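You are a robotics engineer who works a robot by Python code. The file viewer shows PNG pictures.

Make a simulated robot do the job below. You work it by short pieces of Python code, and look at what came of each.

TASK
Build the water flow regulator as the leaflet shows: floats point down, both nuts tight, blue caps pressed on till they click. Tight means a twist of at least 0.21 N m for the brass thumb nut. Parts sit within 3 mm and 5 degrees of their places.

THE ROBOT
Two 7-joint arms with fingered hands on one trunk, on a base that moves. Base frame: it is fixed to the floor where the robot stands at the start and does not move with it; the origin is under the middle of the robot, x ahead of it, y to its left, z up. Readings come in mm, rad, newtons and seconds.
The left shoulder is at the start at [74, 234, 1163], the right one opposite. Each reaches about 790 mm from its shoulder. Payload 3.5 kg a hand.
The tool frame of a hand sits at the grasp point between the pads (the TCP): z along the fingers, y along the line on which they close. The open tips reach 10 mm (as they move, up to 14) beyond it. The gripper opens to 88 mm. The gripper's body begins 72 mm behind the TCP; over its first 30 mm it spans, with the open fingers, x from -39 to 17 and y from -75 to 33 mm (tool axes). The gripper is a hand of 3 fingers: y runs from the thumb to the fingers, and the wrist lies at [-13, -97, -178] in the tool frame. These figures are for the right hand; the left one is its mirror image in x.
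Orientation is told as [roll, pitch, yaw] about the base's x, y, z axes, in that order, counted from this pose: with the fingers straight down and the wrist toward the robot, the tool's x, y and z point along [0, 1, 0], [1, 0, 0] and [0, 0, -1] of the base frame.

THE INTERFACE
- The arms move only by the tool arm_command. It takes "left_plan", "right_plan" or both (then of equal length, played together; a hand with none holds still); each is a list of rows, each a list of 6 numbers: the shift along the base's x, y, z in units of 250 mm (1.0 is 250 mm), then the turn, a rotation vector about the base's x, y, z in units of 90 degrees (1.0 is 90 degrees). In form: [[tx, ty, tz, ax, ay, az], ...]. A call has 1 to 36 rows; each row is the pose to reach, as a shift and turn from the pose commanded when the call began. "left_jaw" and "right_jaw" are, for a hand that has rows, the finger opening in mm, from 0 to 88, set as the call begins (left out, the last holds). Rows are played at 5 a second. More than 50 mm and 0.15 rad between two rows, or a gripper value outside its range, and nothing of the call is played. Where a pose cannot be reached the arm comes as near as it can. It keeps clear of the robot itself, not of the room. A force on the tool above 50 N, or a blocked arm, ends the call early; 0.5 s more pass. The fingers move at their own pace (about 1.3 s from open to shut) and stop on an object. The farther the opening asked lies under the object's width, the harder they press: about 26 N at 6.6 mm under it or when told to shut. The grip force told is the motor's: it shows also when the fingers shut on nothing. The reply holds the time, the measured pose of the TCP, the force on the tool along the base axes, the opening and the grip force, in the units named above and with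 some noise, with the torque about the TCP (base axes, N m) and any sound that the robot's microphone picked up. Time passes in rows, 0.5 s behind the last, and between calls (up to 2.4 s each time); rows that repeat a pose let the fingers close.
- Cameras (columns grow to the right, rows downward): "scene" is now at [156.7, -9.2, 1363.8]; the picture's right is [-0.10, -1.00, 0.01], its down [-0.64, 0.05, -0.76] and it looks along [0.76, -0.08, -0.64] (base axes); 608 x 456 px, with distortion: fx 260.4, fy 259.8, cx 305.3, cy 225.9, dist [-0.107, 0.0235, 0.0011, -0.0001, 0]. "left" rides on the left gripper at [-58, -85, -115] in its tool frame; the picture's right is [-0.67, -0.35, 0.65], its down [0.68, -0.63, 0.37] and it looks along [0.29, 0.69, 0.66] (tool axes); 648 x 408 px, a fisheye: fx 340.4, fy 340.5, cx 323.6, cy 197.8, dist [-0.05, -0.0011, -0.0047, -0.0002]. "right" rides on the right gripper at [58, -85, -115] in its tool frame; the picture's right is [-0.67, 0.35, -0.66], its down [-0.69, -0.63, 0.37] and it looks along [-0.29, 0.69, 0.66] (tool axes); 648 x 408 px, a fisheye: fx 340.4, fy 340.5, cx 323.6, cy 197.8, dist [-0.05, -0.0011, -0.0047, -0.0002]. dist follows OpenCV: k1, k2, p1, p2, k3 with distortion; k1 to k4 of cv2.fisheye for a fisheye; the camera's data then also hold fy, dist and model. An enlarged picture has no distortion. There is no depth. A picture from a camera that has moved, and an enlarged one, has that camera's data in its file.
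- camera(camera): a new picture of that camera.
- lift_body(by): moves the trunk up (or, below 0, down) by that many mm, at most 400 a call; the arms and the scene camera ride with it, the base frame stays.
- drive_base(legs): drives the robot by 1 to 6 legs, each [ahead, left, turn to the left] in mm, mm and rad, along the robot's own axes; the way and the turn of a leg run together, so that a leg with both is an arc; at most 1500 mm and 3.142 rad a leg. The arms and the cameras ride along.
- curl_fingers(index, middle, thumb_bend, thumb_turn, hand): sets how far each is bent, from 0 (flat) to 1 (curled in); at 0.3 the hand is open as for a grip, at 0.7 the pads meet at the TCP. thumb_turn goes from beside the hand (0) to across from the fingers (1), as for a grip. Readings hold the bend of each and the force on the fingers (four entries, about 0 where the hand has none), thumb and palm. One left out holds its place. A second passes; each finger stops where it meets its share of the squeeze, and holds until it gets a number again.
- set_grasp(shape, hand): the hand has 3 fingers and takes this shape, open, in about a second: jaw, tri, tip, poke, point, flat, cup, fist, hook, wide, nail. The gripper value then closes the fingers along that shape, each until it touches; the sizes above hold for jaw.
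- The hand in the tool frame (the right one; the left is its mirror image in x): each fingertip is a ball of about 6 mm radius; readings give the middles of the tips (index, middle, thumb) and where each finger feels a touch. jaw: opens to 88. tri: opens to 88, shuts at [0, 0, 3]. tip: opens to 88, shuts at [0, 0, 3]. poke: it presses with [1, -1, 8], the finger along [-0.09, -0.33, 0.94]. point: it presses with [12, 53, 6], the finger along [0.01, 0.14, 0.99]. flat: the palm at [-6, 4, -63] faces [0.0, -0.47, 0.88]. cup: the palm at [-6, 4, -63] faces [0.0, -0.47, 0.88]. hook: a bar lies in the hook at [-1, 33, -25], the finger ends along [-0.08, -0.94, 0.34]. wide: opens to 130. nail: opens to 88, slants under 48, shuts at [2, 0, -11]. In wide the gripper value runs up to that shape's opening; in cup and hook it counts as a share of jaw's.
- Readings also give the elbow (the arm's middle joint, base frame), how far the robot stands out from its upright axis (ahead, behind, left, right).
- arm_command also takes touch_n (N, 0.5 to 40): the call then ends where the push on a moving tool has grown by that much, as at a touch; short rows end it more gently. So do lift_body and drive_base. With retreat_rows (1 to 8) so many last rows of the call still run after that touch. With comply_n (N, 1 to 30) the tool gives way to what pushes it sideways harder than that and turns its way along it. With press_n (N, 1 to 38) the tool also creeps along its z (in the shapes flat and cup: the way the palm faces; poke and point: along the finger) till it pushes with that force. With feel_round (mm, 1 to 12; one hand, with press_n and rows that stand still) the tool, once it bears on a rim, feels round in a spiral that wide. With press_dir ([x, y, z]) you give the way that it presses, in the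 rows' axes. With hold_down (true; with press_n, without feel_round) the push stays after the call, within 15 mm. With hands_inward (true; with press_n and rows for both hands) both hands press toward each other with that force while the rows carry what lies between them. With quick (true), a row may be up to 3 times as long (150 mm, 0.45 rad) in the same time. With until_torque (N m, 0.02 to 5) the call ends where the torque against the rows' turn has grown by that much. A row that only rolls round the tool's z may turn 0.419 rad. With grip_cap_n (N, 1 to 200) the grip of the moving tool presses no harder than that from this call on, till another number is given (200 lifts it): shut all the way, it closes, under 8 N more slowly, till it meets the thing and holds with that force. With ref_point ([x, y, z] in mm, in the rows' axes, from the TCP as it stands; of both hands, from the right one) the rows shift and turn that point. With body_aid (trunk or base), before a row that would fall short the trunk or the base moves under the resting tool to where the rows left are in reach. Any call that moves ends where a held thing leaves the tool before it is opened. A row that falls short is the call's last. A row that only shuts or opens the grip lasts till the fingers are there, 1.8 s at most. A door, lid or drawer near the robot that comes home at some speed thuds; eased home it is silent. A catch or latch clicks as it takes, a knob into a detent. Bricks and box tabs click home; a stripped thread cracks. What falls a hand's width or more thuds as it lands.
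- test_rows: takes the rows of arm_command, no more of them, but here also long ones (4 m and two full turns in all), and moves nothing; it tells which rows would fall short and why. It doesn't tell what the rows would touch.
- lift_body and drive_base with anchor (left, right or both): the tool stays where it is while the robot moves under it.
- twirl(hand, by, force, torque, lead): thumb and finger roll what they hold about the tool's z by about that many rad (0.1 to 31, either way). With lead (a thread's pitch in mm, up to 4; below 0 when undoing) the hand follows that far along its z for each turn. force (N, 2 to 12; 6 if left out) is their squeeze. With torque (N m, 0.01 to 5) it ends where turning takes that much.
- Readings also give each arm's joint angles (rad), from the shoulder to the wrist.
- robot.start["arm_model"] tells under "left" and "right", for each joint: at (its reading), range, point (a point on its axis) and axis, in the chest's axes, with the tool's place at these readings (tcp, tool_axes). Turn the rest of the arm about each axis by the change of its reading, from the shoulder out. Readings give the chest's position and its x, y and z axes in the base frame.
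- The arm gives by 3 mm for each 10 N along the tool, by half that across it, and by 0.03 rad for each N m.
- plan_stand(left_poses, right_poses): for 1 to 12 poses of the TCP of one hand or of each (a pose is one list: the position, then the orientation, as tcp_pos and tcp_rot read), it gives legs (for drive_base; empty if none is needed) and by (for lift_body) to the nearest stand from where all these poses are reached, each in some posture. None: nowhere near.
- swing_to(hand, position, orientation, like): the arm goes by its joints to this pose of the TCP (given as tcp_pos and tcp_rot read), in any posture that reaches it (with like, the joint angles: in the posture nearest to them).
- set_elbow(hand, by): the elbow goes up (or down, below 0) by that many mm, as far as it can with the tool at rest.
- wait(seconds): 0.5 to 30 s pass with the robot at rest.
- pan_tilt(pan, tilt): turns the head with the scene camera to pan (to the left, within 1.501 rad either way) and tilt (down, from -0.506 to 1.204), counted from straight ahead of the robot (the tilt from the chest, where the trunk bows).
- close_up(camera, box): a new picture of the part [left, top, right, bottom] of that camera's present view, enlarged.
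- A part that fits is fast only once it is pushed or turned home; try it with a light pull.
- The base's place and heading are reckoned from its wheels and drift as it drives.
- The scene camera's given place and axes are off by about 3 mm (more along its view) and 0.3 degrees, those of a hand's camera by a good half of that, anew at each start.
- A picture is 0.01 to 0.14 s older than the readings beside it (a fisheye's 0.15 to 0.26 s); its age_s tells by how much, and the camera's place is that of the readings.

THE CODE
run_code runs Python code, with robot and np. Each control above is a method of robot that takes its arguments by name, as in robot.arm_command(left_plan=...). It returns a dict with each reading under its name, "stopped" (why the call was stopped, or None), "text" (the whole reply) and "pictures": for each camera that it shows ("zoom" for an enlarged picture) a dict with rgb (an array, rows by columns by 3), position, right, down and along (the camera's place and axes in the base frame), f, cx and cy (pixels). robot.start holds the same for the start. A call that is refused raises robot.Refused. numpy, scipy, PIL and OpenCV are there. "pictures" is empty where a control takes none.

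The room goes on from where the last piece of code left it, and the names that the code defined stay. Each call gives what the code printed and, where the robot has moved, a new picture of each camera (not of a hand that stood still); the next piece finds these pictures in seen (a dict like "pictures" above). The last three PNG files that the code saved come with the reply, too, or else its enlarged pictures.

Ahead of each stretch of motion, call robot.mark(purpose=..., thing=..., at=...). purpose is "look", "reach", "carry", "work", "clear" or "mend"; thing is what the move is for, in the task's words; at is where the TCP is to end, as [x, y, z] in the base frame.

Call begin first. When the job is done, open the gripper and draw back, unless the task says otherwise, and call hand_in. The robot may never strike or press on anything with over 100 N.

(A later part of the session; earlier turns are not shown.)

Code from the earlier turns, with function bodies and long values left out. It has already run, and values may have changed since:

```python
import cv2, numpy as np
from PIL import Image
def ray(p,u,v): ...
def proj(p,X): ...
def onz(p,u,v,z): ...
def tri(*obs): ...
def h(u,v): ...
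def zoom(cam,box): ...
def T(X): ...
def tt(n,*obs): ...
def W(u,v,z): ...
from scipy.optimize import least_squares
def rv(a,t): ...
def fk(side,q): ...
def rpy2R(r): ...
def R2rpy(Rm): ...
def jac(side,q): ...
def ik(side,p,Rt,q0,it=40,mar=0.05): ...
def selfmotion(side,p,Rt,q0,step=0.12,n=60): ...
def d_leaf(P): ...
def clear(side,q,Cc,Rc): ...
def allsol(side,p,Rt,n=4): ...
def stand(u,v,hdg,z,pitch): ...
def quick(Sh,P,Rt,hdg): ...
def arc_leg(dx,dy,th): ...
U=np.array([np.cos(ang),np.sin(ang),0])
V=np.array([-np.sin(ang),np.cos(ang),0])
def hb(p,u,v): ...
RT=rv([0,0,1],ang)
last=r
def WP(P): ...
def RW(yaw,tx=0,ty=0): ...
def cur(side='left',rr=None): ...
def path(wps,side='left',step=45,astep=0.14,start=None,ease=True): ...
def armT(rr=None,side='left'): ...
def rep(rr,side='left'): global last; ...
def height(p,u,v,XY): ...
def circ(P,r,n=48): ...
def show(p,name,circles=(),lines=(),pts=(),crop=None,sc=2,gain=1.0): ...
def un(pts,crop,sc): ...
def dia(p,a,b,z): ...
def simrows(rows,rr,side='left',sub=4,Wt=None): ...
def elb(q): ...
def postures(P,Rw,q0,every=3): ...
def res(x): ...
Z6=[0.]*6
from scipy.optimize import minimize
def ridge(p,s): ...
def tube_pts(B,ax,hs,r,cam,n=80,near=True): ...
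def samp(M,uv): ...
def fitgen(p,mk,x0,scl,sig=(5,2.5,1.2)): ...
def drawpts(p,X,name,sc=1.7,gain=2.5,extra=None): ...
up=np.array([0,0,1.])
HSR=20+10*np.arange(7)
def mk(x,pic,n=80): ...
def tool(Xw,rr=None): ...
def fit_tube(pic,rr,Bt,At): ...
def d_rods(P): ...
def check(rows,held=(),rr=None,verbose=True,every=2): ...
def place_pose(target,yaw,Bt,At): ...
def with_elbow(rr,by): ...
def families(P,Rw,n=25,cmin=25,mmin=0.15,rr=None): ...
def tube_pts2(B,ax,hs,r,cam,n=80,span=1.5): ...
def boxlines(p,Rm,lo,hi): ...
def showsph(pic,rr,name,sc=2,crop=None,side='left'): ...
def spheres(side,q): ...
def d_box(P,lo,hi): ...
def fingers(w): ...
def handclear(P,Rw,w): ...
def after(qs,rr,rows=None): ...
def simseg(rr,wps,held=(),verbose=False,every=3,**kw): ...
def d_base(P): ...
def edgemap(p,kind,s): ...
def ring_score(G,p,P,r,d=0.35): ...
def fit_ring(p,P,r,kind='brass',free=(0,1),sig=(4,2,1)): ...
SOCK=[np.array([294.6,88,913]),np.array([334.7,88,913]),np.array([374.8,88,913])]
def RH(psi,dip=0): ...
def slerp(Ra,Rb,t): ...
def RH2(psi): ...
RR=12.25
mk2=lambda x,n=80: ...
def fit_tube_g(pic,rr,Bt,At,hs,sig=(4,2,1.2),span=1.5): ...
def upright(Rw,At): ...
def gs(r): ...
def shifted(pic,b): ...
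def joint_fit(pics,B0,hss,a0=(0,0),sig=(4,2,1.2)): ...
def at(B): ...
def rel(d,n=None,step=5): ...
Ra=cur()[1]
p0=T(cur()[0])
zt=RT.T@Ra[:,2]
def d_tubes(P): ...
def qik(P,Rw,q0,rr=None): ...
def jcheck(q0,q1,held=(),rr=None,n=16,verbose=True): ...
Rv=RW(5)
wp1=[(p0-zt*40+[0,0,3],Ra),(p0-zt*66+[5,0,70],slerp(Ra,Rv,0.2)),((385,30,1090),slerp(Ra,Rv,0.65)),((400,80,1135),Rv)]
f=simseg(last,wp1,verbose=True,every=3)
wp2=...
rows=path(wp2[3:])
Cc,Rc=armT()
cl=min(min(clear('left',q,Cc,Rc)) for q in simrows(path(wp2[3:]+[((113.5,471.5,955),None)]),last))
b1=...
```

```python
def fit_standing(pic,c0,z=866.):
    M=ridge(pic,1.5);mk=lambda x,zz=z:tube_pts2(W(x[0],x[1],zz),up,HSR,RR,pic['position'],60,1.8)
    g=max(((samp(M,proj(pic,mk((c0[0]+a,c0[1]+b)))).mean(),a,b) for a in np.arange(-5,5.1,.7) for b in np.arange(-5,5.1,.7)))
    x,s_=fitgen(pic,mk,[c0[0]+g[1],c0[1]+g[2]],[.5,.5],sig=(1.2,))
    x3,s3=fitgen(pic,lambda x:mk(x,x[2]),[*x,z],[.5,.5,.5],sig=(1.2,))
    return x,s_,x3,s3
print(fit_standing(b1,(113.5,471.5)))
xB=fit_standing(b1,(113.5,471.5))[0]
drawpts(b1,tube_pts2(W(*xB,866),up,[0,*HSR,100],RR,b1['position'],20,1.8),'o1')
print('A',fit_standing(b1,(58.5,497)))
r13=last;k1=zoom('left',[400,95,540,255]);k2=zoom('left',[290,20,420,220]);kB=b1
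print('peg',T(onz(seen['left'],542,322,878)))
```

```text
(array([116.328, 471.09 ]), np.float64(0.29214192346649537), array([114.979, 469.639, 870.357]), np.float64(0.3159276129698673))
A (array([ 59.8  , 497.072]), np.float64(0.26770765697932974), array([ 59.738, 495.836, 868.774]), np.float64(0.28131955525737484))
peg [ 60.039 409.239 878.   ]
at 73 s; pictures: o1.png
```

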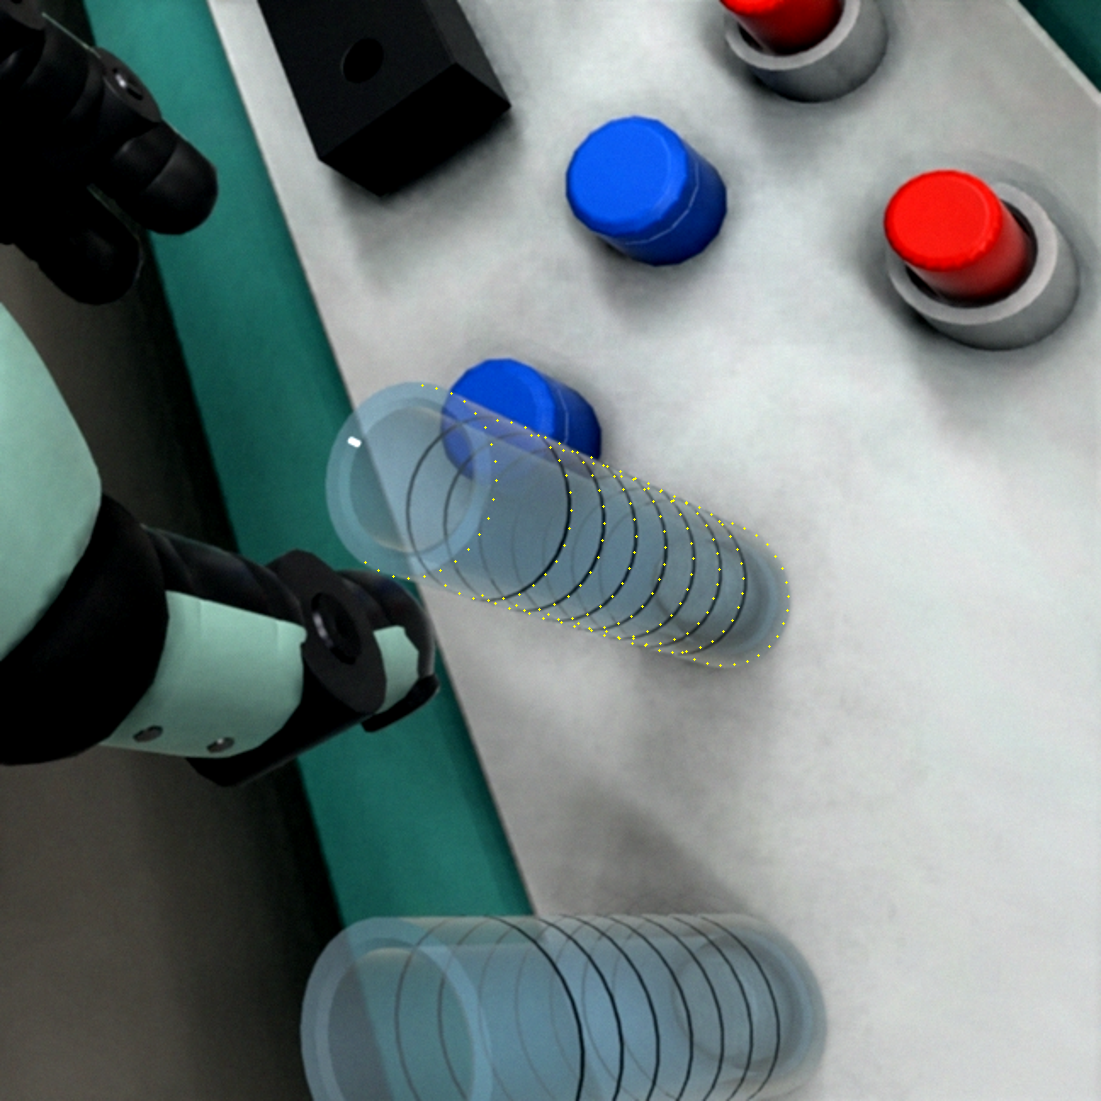

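```python
CB=np.array([0.6,-0.7,-0.3])
r=rep(robot.arm_command(left_plan=path([((113.8,469.7,957),RW(10))],step=20)))
b4=zoom('left',[290,215,450,335])
o=fit_standing(b4,(115.5,470.2),868.5);print(o)
print('in tool',tool(W(*o[0],955))+CB,tool(W(*o[2][:2],955))+CB,r['left_fingertips'])
drawpts(b4,tube_pts2(W(*o[0],868.5),up,[0,*HSR,100],RR,b4['position'],20,1.8),'o1')
```

```text
t 73.8 stop: None | TCP [115.1 471.1 955.9] rpy [ 0.   0.1 10. ] | F [-0.2  0.3  0.8] Tq [ 0.005 -0.009 -0.03 ] | w 46.2 g 0.1
   elbow [-113.  212. 1176.] q [-0.567, 0.55, 0.913, 1.388, 1.677, -1.309, -0.628] clear(leaf,wall) [63. 63.] chest [  -2.7 -194.  1380.5]
    ["left joints allow a turn about the tool's z of: [3.491, -3.665]"]
(array([112.11 , 468.813]), np.float64(0.4299147979219687), array([113.489, 470.285, 864.905]), np.float64(0.5391162913130952))
in tool [-1.098 -4.06   0.603] [ 0.111 -2.446  0.602] [[-5.1, 28.6, 3.2], [8.9, 29.5, 1.9], [0.4, -30.6, 3.0]]
at 74 s; pictures: scene, left, o1.png
```

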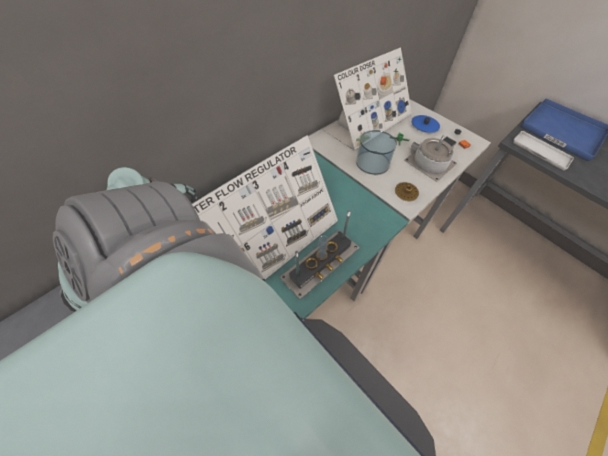

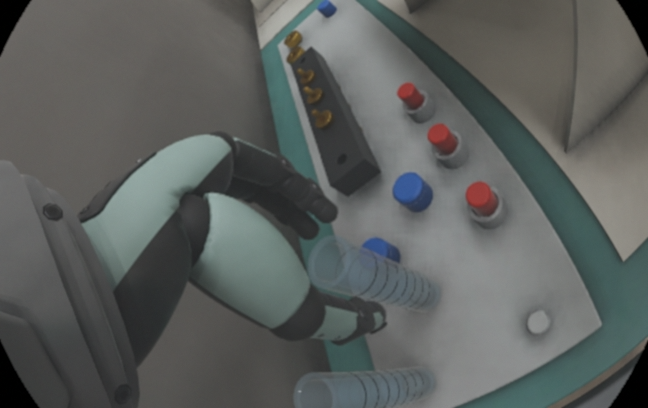

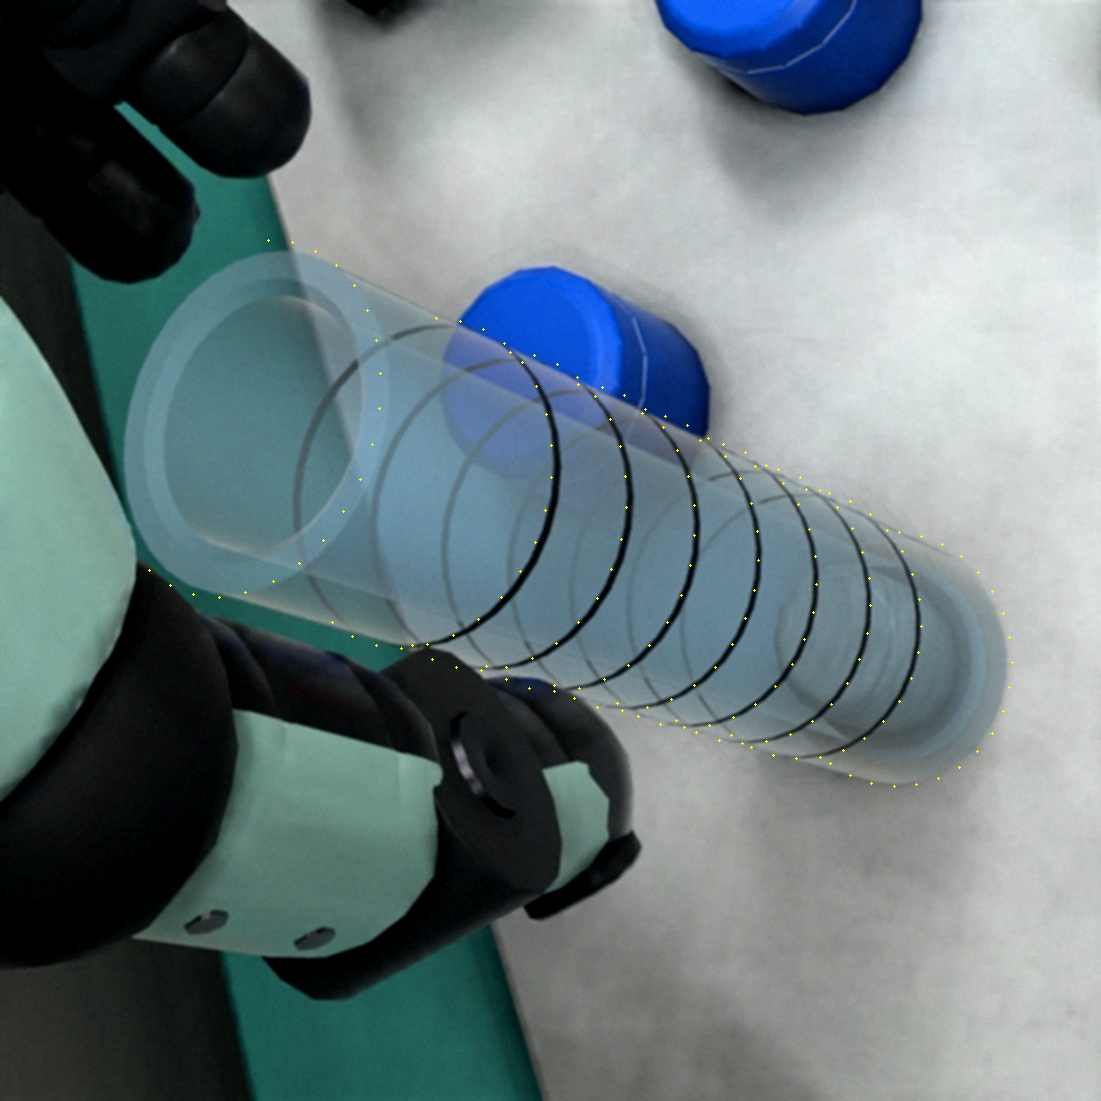

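```python
b4=zoom('left',[290,215,450,335])
o=fit_standing(b4,(113.5,470.2),865.5);print(o,b4['position'],b4['age_s'],seen['left']['position'])
print('in tool',tool(W(*o[0],955))+CB,tool(W(*o[2][:2],955))+CB)
rr=robot.camera(camera='left');print(rr['text'])
```

```text
(array([113.259, 470.055]), np.float64(0.5355531882191483), array([113.488, 470.283, 864.908]), np.float64(0.5384467124379947)) [1227.1   61.7 1072.8] 0.205 [1227.1   61.7 1072.8]
in tool [-0.075 -2.712  0.602] [ 0.11  -2.447  0.602]
taken
at 74 s; pictures: 130_zoom.png
```

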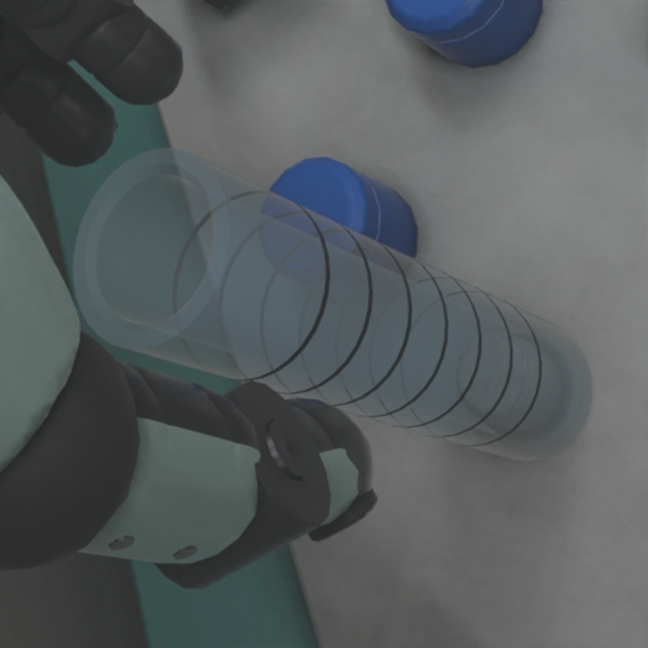

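```python
def relT(dt,n=1):
    d=cur()[1]@np.array(dt,float);return [[float(a) for a in np.r_[d*(k/n)/250,0,0,0]] for k in range(1,n+1)]
def circ3(tp):
    tp=np.array(tp)[:,:2];s=least_squares(lambda c:np.linalg.norm(tp-c,axis=1)-11.7,[0,0.]);return s.x.round(1)
rw=relT((-0.8,-3.4,0))
r=rep(robot.arm_command(left_plan=rw+rw+rw,left_jaw=0,grip_cap_n=7));gs(r)
if r.get('left_touch') and len(r['left_touch'])==3 and all(t is not None for t in r['left_touch']): print(circ3(r['left_touch']))
b4=zoom('left',[290,215,450,335])
Bt,At,sc_,X=fit_tube_g(b4,last,(0.5,1,91),(0,0,-1),HSR,span=1.8);print(Bt,At,sc_,Bt+At*88+CB)
```

```text
t 74.8 stop: None | TCP [112.1 469.1 957. ] rpy [ 0.1  0.1 10. ] | F [-0.6  0.8 -0.1] Tq [0.015 0.033 0.   ] | w 23.0 g 0.0
   elbow [-112.  210. 1176.] q [-0.576, 0.545, 0.915, 1.395, 1.681, -1.309, -0.63] clear(leaf,wall) [63. 64.] chest [  -2.7 -194.  1380.5]
    ["left joints allow a turn about the tool's z of: [3.491, -3.665]"]
   tips [[-4.7, 16.2, 2.9], [9.0, 17.4, 3.7], [0.3, -19.0, 2.9]] F [0.0, 0.1, 0.1, 0.0, 0.1, 0.0] touch None
[  0.743   4.443 101.224] [ 0.008  0.011 -1.   ] 0.448870862790936 [ 2.076  4.675 12.932]
at 75 s; pictures: scene, left, 133_zoom.png
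```

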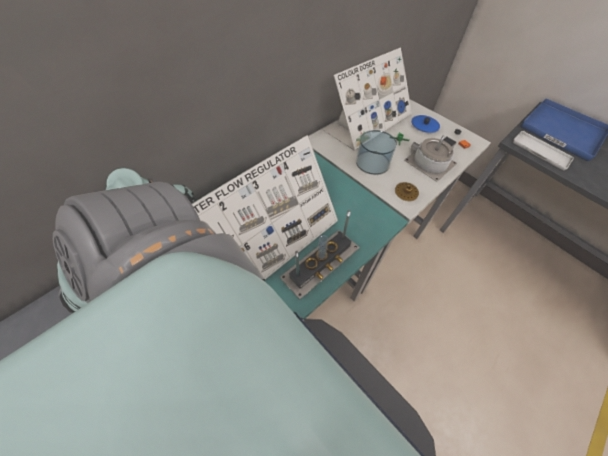

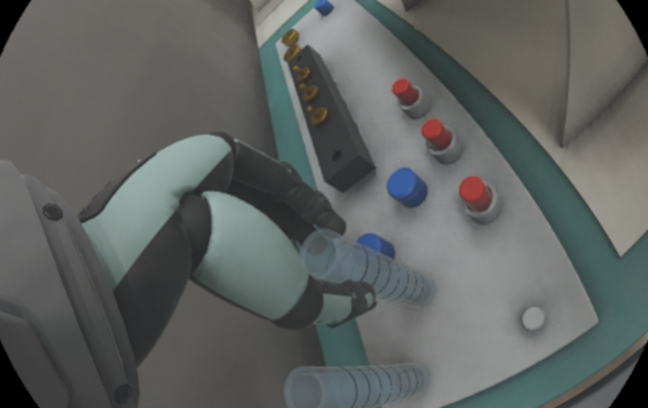

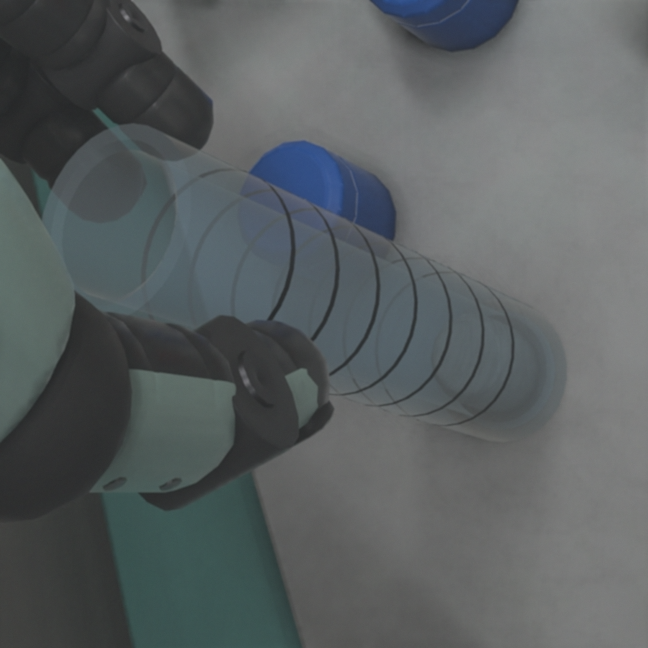

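```python
r=rep(robot.wait(seconds=0.5));gs(r)
print(circ3(r['left_touch']))
b4=zoom('left',[290,215,450,335])
def fit_held(pic,rr,B0,A0=(0,0,-1),hs=HSR,span=1.8):
    out=[fit_tube_g(pic,rr,np.array(B0)+d,A0,hs,sig=(2.5,1.2),span=span) for d in ([0,0,0],[1.5,0,0],[-1.5,0,0],[0,1.5,0],[0,-1.5,0])]
    return max(out,key=lambda o:o[2])
Bt,At,sc_,X=fit_held(b4,last,(0.5,1.5,91.5));print(Bt,At,sc_,Bt+At*88+CB)
drawpts(b4,X,'o1')
```

```text
t 75.4 stop: None | TCP [112.  469.2 956.9] rpy [ 0.1  0.1 10. ] | F [ 0.5 -0.1  0.1] Tq [-0.007 -0.027  0.04 ] | w 18.7 g 5.6
   elbow [-112.  210. 1176.] q [-0.576, 0.545, 0.915, 1.395, 1.679, -1.309, -0.63] clear(leaf,wall) [63. 64.] chest [  -2.7 -194.  1380.5]
   tips [[-4.6, 13.9, 3.4], [9.3, 15.1, 2.9], [-0.1, -15.0, 2.1]] F [3.4, 1.6, 0.0, 0.0, 4.8, 0.0] touch [[-2.6, 9.3, 3.6], [7.0, 11.0, 3.1], [-0.6, -10.8, 1.7]]
[ 4.2 -0.2]
[ 0.645  2.721 91.316] [ 0.011  0.006 -1.   ] 0.5019500309074206 [2.188 2.505 3.022]
at 75 s; pictures: scene, o1.png
```

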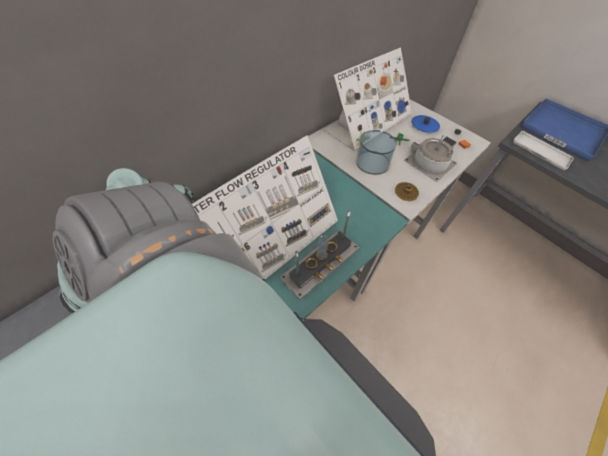

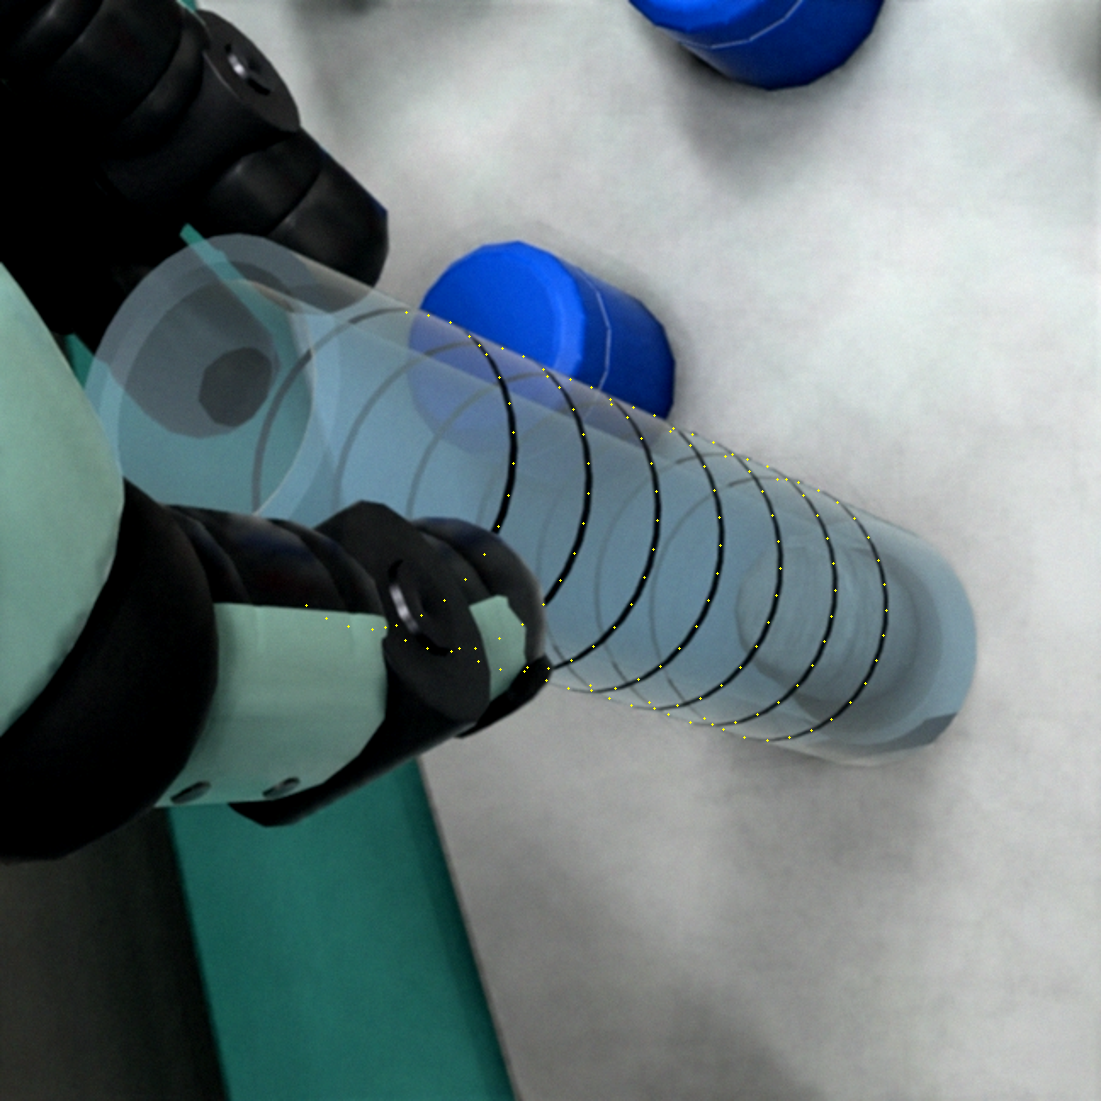

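```python
r=rep(robot.wait(seconds=1.5));gs(r)
print(circ3(r['left_touch']))
b5=zoom('left',[290,215,450,335])
Bt2,At2,sc_,X=fit_held(b5,last,Bt,At);print(Bt2,At2,sc_,Bt2+At2*88+CB)
```

```text
t 76.9 stop: None | TCP [112.1 469.1 957. ] rpy [ 0.1  0.1 10. ] | F [-0.4  0.2  0.2] Tq [ 0.003  0.014 -0.02 ] | w 18.2 g 6.0
   elbow [-112.  210. 1176.] q [-0.576, 0.545, 0.915, 1.395, 1.679, -1.309, -0.63] clear(leaf,wall) [63. 64.] chest [  -2.7 -194.  1380.5]
   tips [[-4.6, 13.9, 3.4], [9.3, 15.1, 2.9], [-0.4, -14.6, 2.0]] F [3.4, 1.9, 0.0, 0.0, 5.5, 0.1] touch [[-3.1, 11.5, 3.7], [6.9, 10.8, 3.2], [-0.5, -11.1, 2.6]]
[1.1 0.6]
[ 1.683  3.051 90.132] [ 0.    0.02 -1.  ] 0.5040180977045986 [2.286 4.154 1.851]
at 77 s; pictures: scene, 139_zoom.png
```

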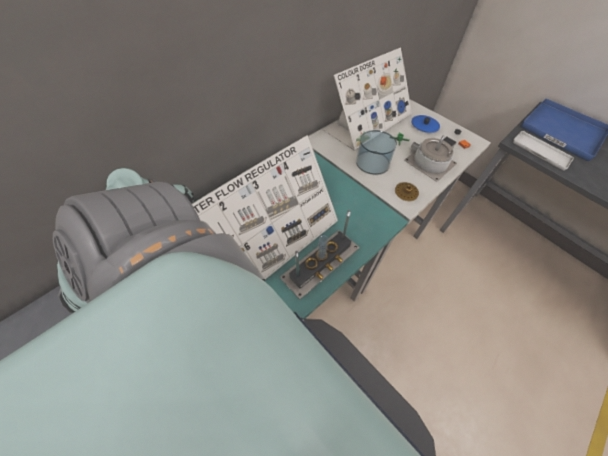

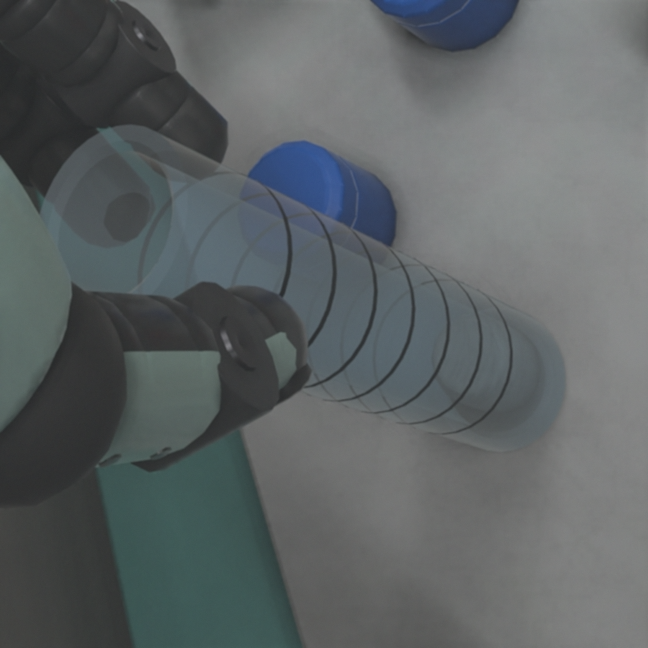

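```python
def g8(p): 
    g=p['rgb'].astype(float).mean(2);return np.clip((g-np.median(g))*2.5+128,0,255).astype(np.uint8)
Image.fromarray(np.dstack([g8(b4),g8(b5),g8(b5)])).resize((1100,1100),Image.BICUBIC).save('o1.png')
print(b4['position'],b5['position'],b4['age_s'],b5['age_s'])
```

```text
[1225.3   61.1 1073.1] [1225.3   61.  1073.1] 0.22 0.225
at 77 s; pictures: o1.png
```

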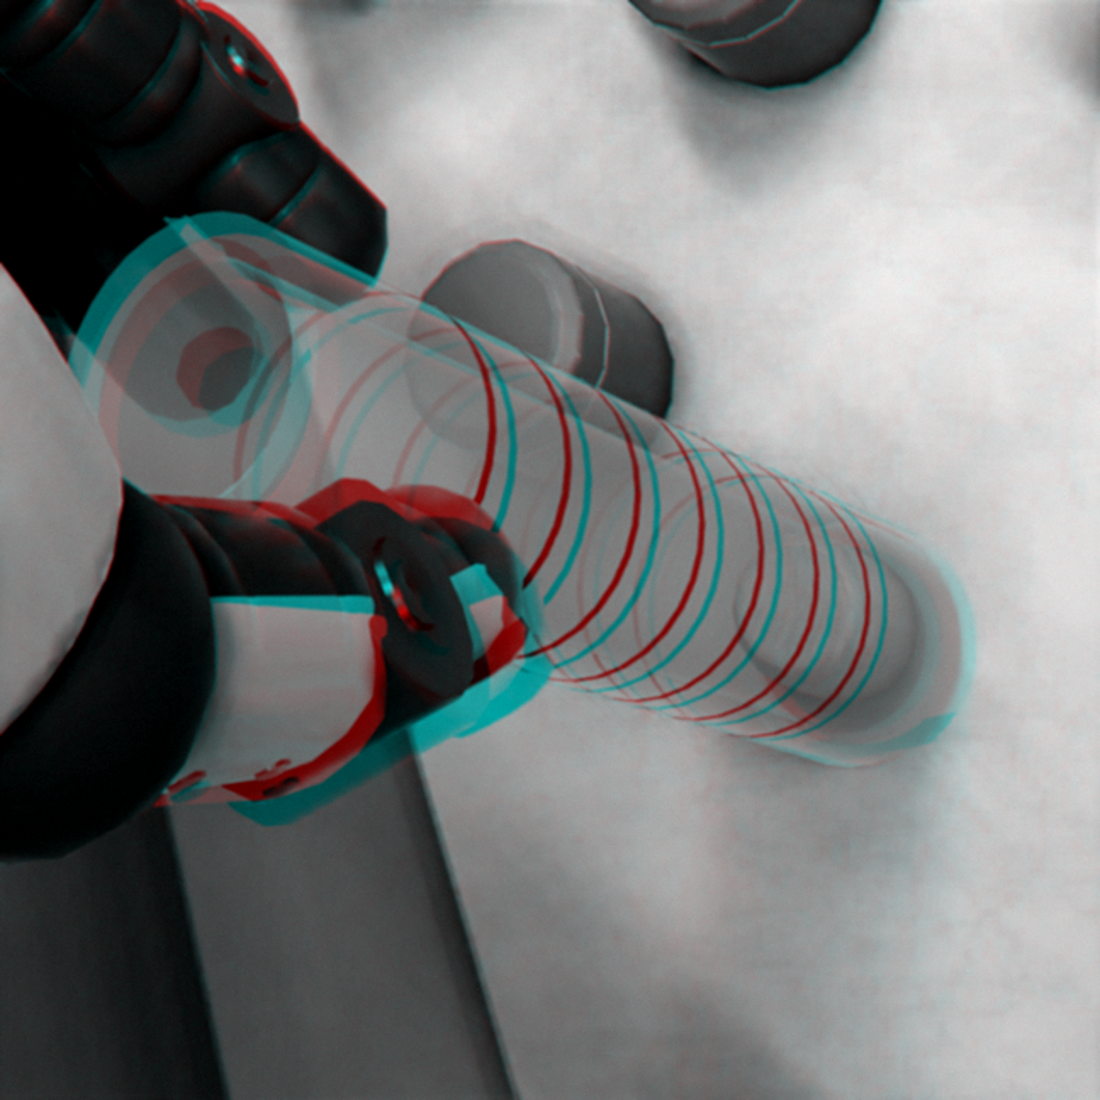

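```python
def fit_held2(pics,rr,B0,A0,hss,prior=None,wprior=0.004,span=1.8,sig=(2.5,1.2)):
    "tube pose in the tool frame from several pictures, with the touch points as a soft prior"
    p,Rm=cur('left',rr);x=np.array([*B0,A0[0],A0[1]],float);scl=np.array([1,1,1,.01,.01])
    for s in sig:
        Ms=[ridge(pc,s if pc['rgb'].shape[0]>500 else s*0.6) for pc in pics]
        def f(y):
            xx=x+y*scl;a=np.array([xx[3],xx[4],-1.])
            c=-sum(samp(M,proj(pc,tube_pts2(p+Rm@xx[:3],Rm@a,hs,RR,pc['position'],50,span))).mean()/M.max() for M,pc,hs in zip(Ms,pics,hss))
            if prior is not None: c+=wprior*np.sum(((xx[:3]+a*(xx[2]-3)+CB)[:2]-prior)**2)
            return c
        o=minimize(f,np.zeros(5),method='Nelder-Mead',options=dict(initial_simplex=np.vstack([np.zeros(5),np.eye(5)*s/4]),xatol=1e-3,fatol=1e-6,maxiter=3000));x=x+o.x*scl
    a=np.array([x[3],x[4],-1.]);return x[:3],a/np.linalg.norm(a),-o.fun
Bt,At,s_=fit_held2([b5],last,Bt2,At2,[HSR],prior=np.array([2.4,0.6]));print(Bt,At,s_,Bt+At*(Bt[2]-3)+CB)
Pp,Rp=place_pose(SOCK[2]+[0,0,14],-65,Bt+CB,At);print(Pp)
p0=T(cur()[0])
wps=[(p0+[0,0,30],None),(p0+[8,-8,120],RW(6)),((170,425,1215),RW(-10)),((260,345,1262),RW(-28)),((340,230,1235),RW(-50)),((372,115,1110),Rp),(Pp+[0,0,35],Rp),(Pp,Rp)]
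rows=path(wps);heldT=[((2,1,z),12) for z in (30,60,80)];qs=check(rows,heldT,every=2)
check(path(wps+[(Pp-[0,0,26],Rp)]),heldT,verbose=False);
```

```text
[ 1.098  2.345 87.752] [-0.004  0.012 -1.   ] 0.47267541223251175 [1.348 2.666 2.707]
[ 372.448   89.88  1014.432]
0 [110. 469. 979.] elb [-126.  214. 1182.] [-0.61  0.56  0.92  1.46  1.7  -1.33 -0.56] leaf,wall,rod,held [ 63.  64. 324. 124.] lim 0.54
2 [ 116.  463. 1066.] elb [-152.  233. 1224.] [-0.75  0.67  0.99  1.64  1.85 -1.44 -0.37] leaf,wall,rod,held [ 87.  67. 344. 130.] lim 0.4
4 [ 135.  449. 1149.] elb [-160.  260. 1274.] [-0.86  0.82  1.08  1.75  2.06 -1.54 -0.26] leaf,wall,rod,held [138.  69. 354. 118.] lim 0.29
6 [ 173.  421. 1221.] elb [-144.  290. 1320.] [-0.92  1.    1.16  1.79  2.28 -1.64 -0.21] leaf,wall,rod,held [159.  78. 356.  99.] lim 0.23
8 [ 232.  370. 1258.] elb [-106.  317. 1348.] [-0.89  1.18  1.13  1.85  2.38 -1.64 -0.16] leaf,wall,rod,held [165. 111. 355.  69.] lim 0.27
10 [ 290.  306. 1258.] elb [ -57.  337. 1365.] [-0.76  1.34  0.95  1.91  2.41 -1.55 -0.2 ] leaf,wall,rod,held [157. 157. 315.  40.] lim 0.39
12 [ 335.  235. 1238.] elb [  -3.  347. 1387.] [-0.56  1.52  0.64  1.96  2.41 -1.36 -0.34] leaf,wall,rod,held [143. 172. 257.  62.] lim 0.45
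14 [ 359.  169. 1187.] elb [  49.  348. 1406.] [-0.17  1.66  0.03  2.03  2.36 -1.08 -0.53] leaf,wall,rod,held [132. 171. 181.  96.] lim 0.49
16 [ 369.  119. 1117.] elb [  84.  341. 1332.] [ 0.14  1.42 -0.34  2.04  2.07 -1.09 -0.45] leaf,wall,rod,held [131. 178. 103.  44.] lim 0.47
18 [ 370.   90. 1037.] elb [  93.  322. 1269.] [ 0.15  1.21 -0.5   1.97  1.81 -1.03 -0.44] leaf,wall,rod,held [ 82. 197.  39.  30.] lim 0.54
19 [ 370.   90. 1015.] elb [  92.  316. 1255.] [ 0.14  1.17 -0.51  1.92  1.78 -1.01 -0.49] leaf,wall,rod,held [ 67. 203.  29.  30.] lim 0.59
rows 20 worst leaf,wall,rod/held,limit [62.8  64.21 28.82  0.23]
rows 20 worst leaf,wall,rod/held,limit [51.1  64.21 24.3   0.23]
at 77 s; pictures: none, as the robot has not moved
```

```python
Bt=np.array([1.4,1.5,90]);At=np.array([0,0.005,-1.]);At/=np.linalg.norm(At)
Pp,Rp=place_pose(SOCK[2]+[0,0,10],-65,Bt+CB,At)
wps[-3:]=[((372,115,1110),Rp),(Pp+[0,0,35],Rp),(Pp,Rp)]
rows=rel((0,0,14),2)+path(wps)
robot.mark(purpose='carry',thing='second tube to the right socket',at=list(WP(Pp-[0,0,22])))
r=rep(robot.arm_command(left_plan=rows));gs(r)
j1=zoom('left',[290,200,490,350])
j2=zoom('scene',[295,205,355,285])
```

```text
t 82.4 stop: None | TCP [ 373.5   88.  1011.1] rpy [  0.2  -0.5 -65.1] | F [-0.4 -0.   0.2] Tq [ 0.007 -0.031 -0.02 ] | w 16.9 g 7.4
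   elbow [  85.  304. 1234.] q [0.084, 1.073, -0.408, 1.923, 1.737, -1.124, -0.461] clear(leaf,wall) [ 49. 214.] chest [  -0.7 -193.5 1382.2]
    ["left joints allow a turn about the tool's z of: [3.84, -2.618]"]
   tips [[-3.4, 13.3, 2.6], [9.7, 14.7, 3.6], [0.0, -16.2, 3.4]] F [4.1, 2.6, 0.1, 0.1, 6.0, 0.0] touch [[-2.8, 9.5, 3.1], [7.0, 11.5, 3.1], [-0.2, -11.1, 2.5]]
at 82 s; pictures: scene, left, 142_zoom.png, 143_zoom.png
```

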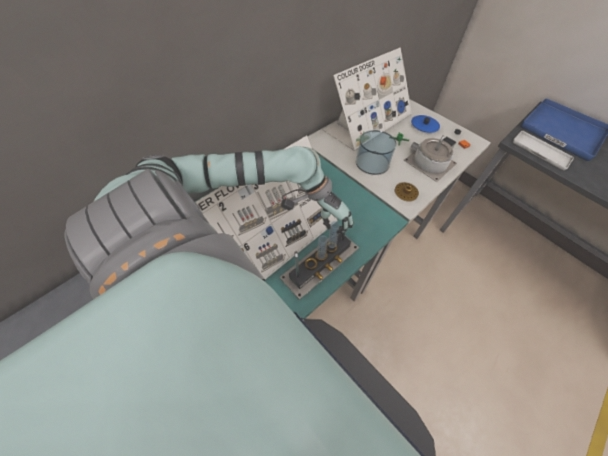

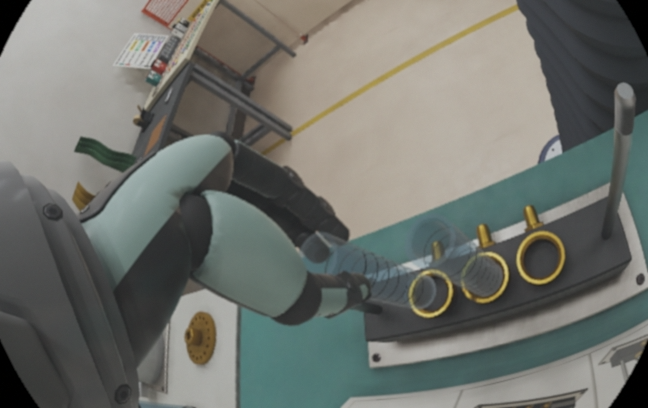

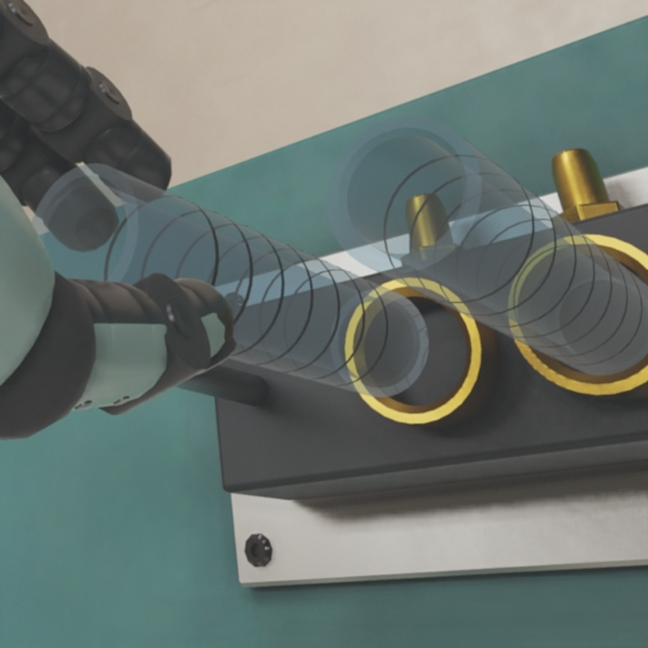

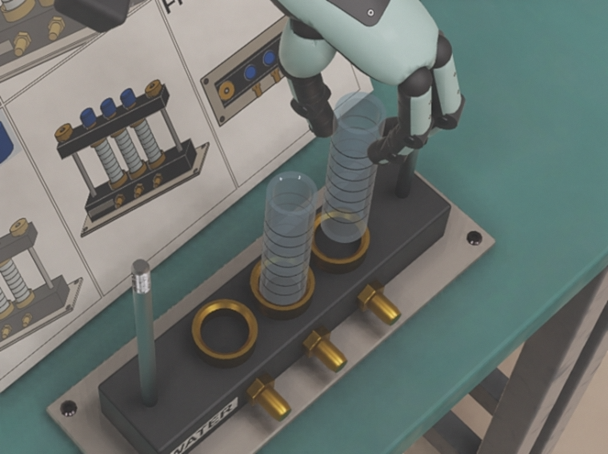

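```python
def align_tube(k,j1,j2,B0,ks=0,draw=True):
    xs,s1=fit_ring(j1,SOCK[k],16.5,free=(0,1));xc,s2=fit_ring(j2,SOCK[ks]+[-5,2.2,0],16.5,free=(0,1))
    print('socket in hand cam',xs[:3]-SOCK[k],round(s1),'scene',xc[:3]-SOCK[ks],round(s2))
    a=shifted(j1,SOCK[k]-xs[:3]);b=shifted(j2,SOCK[ks]-xc[:3])
    outs=[joint_fit([a,b],B0+d,[HSR,HSR],sig=(2.5,1.2)) for d in ([0,0,0],[1.5,0,0],[-1.5,0,0],[0,1.5,0],[0,-1.5,0])]
    x,s_=max(outs,key=lambda o:o[1]);print('tube',x,s_,'off',x[:3]-SOCK[k])
    if draw:
        for nm,pc in (('o1',a),('o2',b)):
            drawpts(pc,tube_pts2(W(*x[:3]),up+U*x[3]+V*x[4],[0,*HSR,100],RR,pc['position'],16,1.8),nm,gain=1.5,extra=np.concatenate([circ(s,16.5) for s in SOCK]))
    return x
p,Rm=cur();x=align_tube(2,j1,j2,T(p+Rm@(Bt+CB)))
```

```text
socket in hand cam [-0.07  -1.373  0.   ] 46 scene [-5.016  2.418  0.   ] 15
tube [377.075  87.98  925.238   0.004   0.011] 0.682843256837558 off [ 2.275 -0.02  12.238]
at 82 s; pictures: o1.png, o2.png
```

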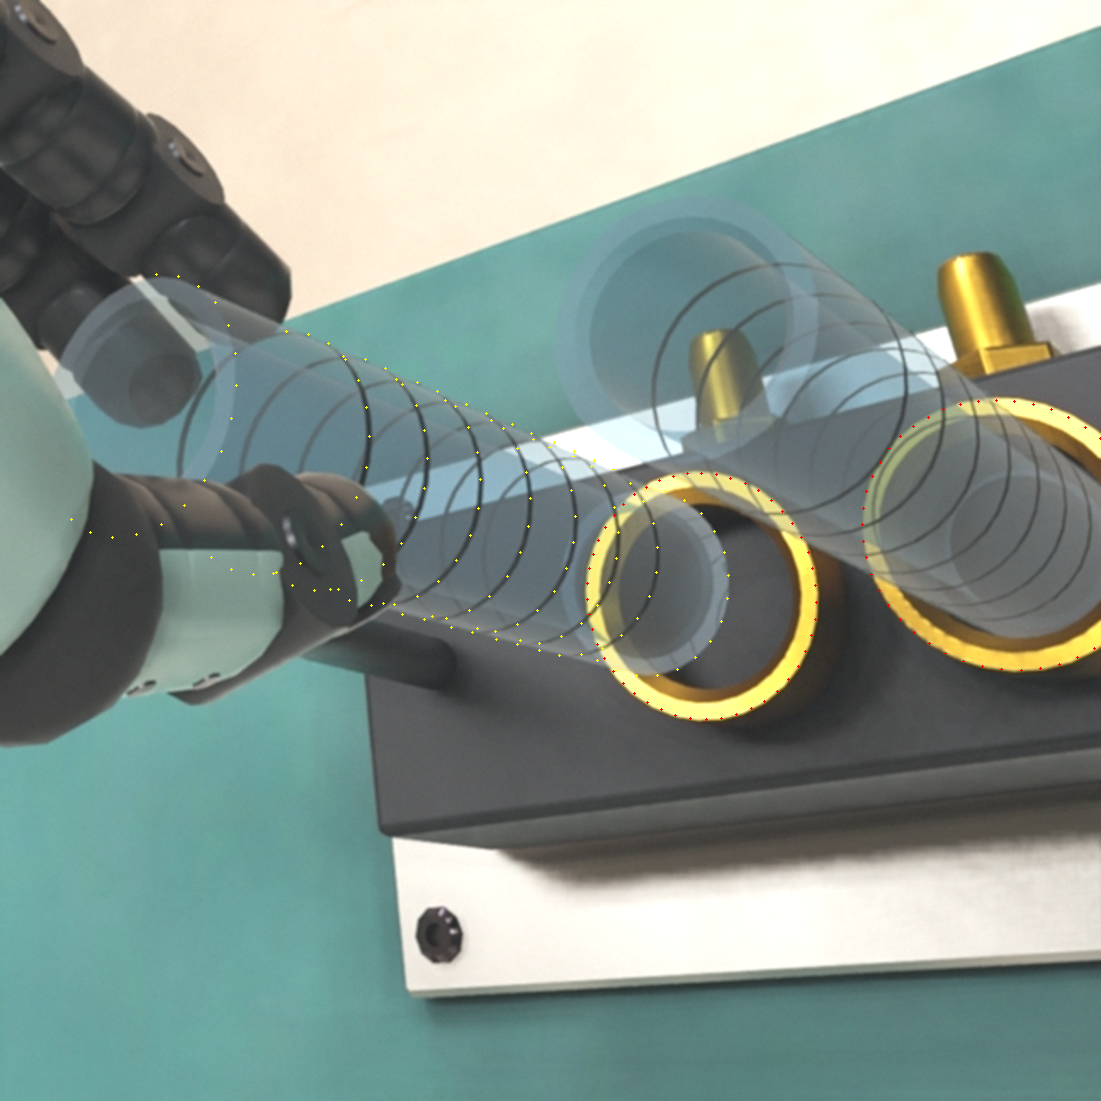

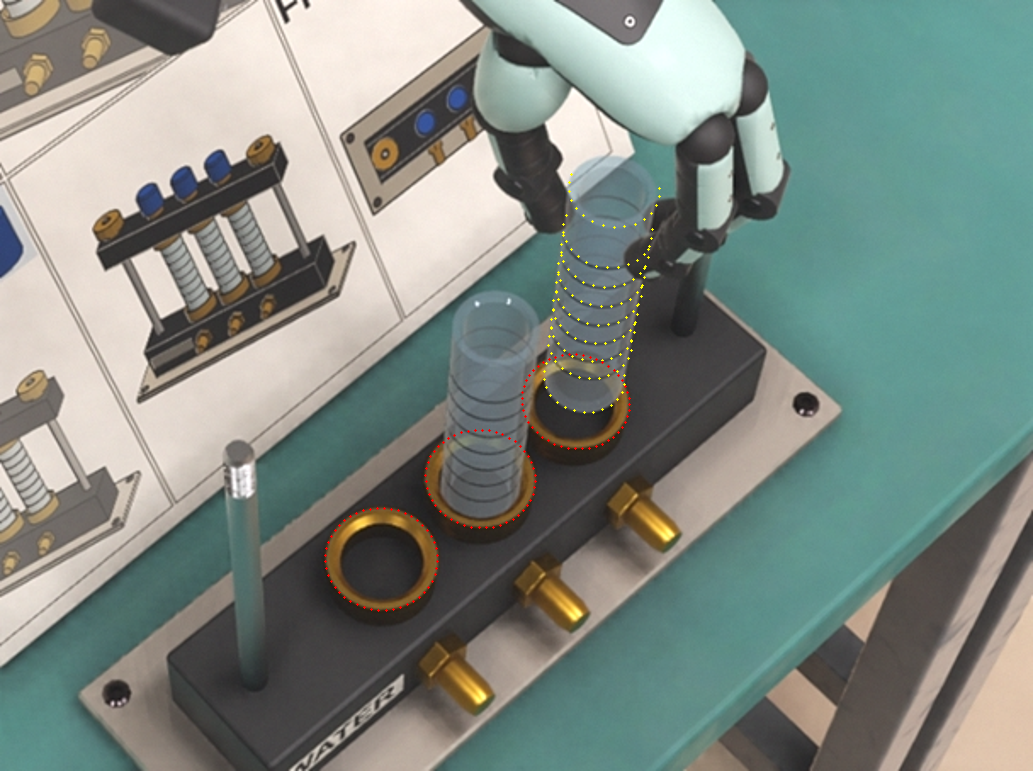

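```python
def relpath(pts,step=3):
    out=[];prev=np.zeros(3)
    for P in pts:
        P=np.array(P,float);n=max(1,int(np.ceil(np.linalg.norm(P-prev)/step)))
        out+=[[float(a) for a in np.r_[RT@(prev+(P-prev)*k/n)/250,0,0,0]] for k in range(1,n+1)];prev=P
    return out
r=rep(robot.arm_command(left_plan=relpath([(-2,0,-4),(-2,0,-26)]),touch_n=2.5));gs(r)
j1=zoom('left',[290,200,490,350]);j2=zoom('scene',[295,205,355,285])
x=align_tube(2,j1,j2,np.array([374.8,88,901.5]))
```

```text
t 85.1 stop: stopped in row 10 (left hand): the force on the tool changed by as much as was asked; the commanded pose now lies on the row's line, as far along as the tool got | TCP [369.   88.7 988.3] rpy [  0.2  -0.5 -65.1] | F [-0.2  0.3 -0.3] Tq [-0.003 -0.014  0.01 ] | w 14.7 g 7.4
   elbow [  77.  297. 1218.] q [0.059, 1.026, -0.412, 1.883, 1.705, -1.114, -0.508] clear(leaf,wall) [ 35. 221.] chest [  -0.5 -193.3 1381.4]
    ["left joints allow a turn about the tool's z of: [3.84, -2.443]", "stopped in row 10 (left hand): the force on the tool changed by as much as was asked; the commanded pose now lies on the row's line, as far along as the tool got"]
   tips [[-5.1, 13.4, 2.8], [9.1, 15.6, 2.8], [-0.1, -15.5, 3.3]] F [4.2, 3.3, 0.1, 0.1, 6.4, 0.0] touch [[-3.3, 10.0, 2.9], [7.1, 12.2, 3.5], [0.9, -11.1, 2.1]]
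socket in hand cam [-0.688 -0.263  0.   ] 42 scene [-5.027  2.371  0.   ] 14
tube [374.227  87.902 903.024  -0.011   0.005] 0.722150594887687 off [-0.573 -0.098 -9.976]
at 85 s; pictures: scene, left, o1.png, o2.png
```

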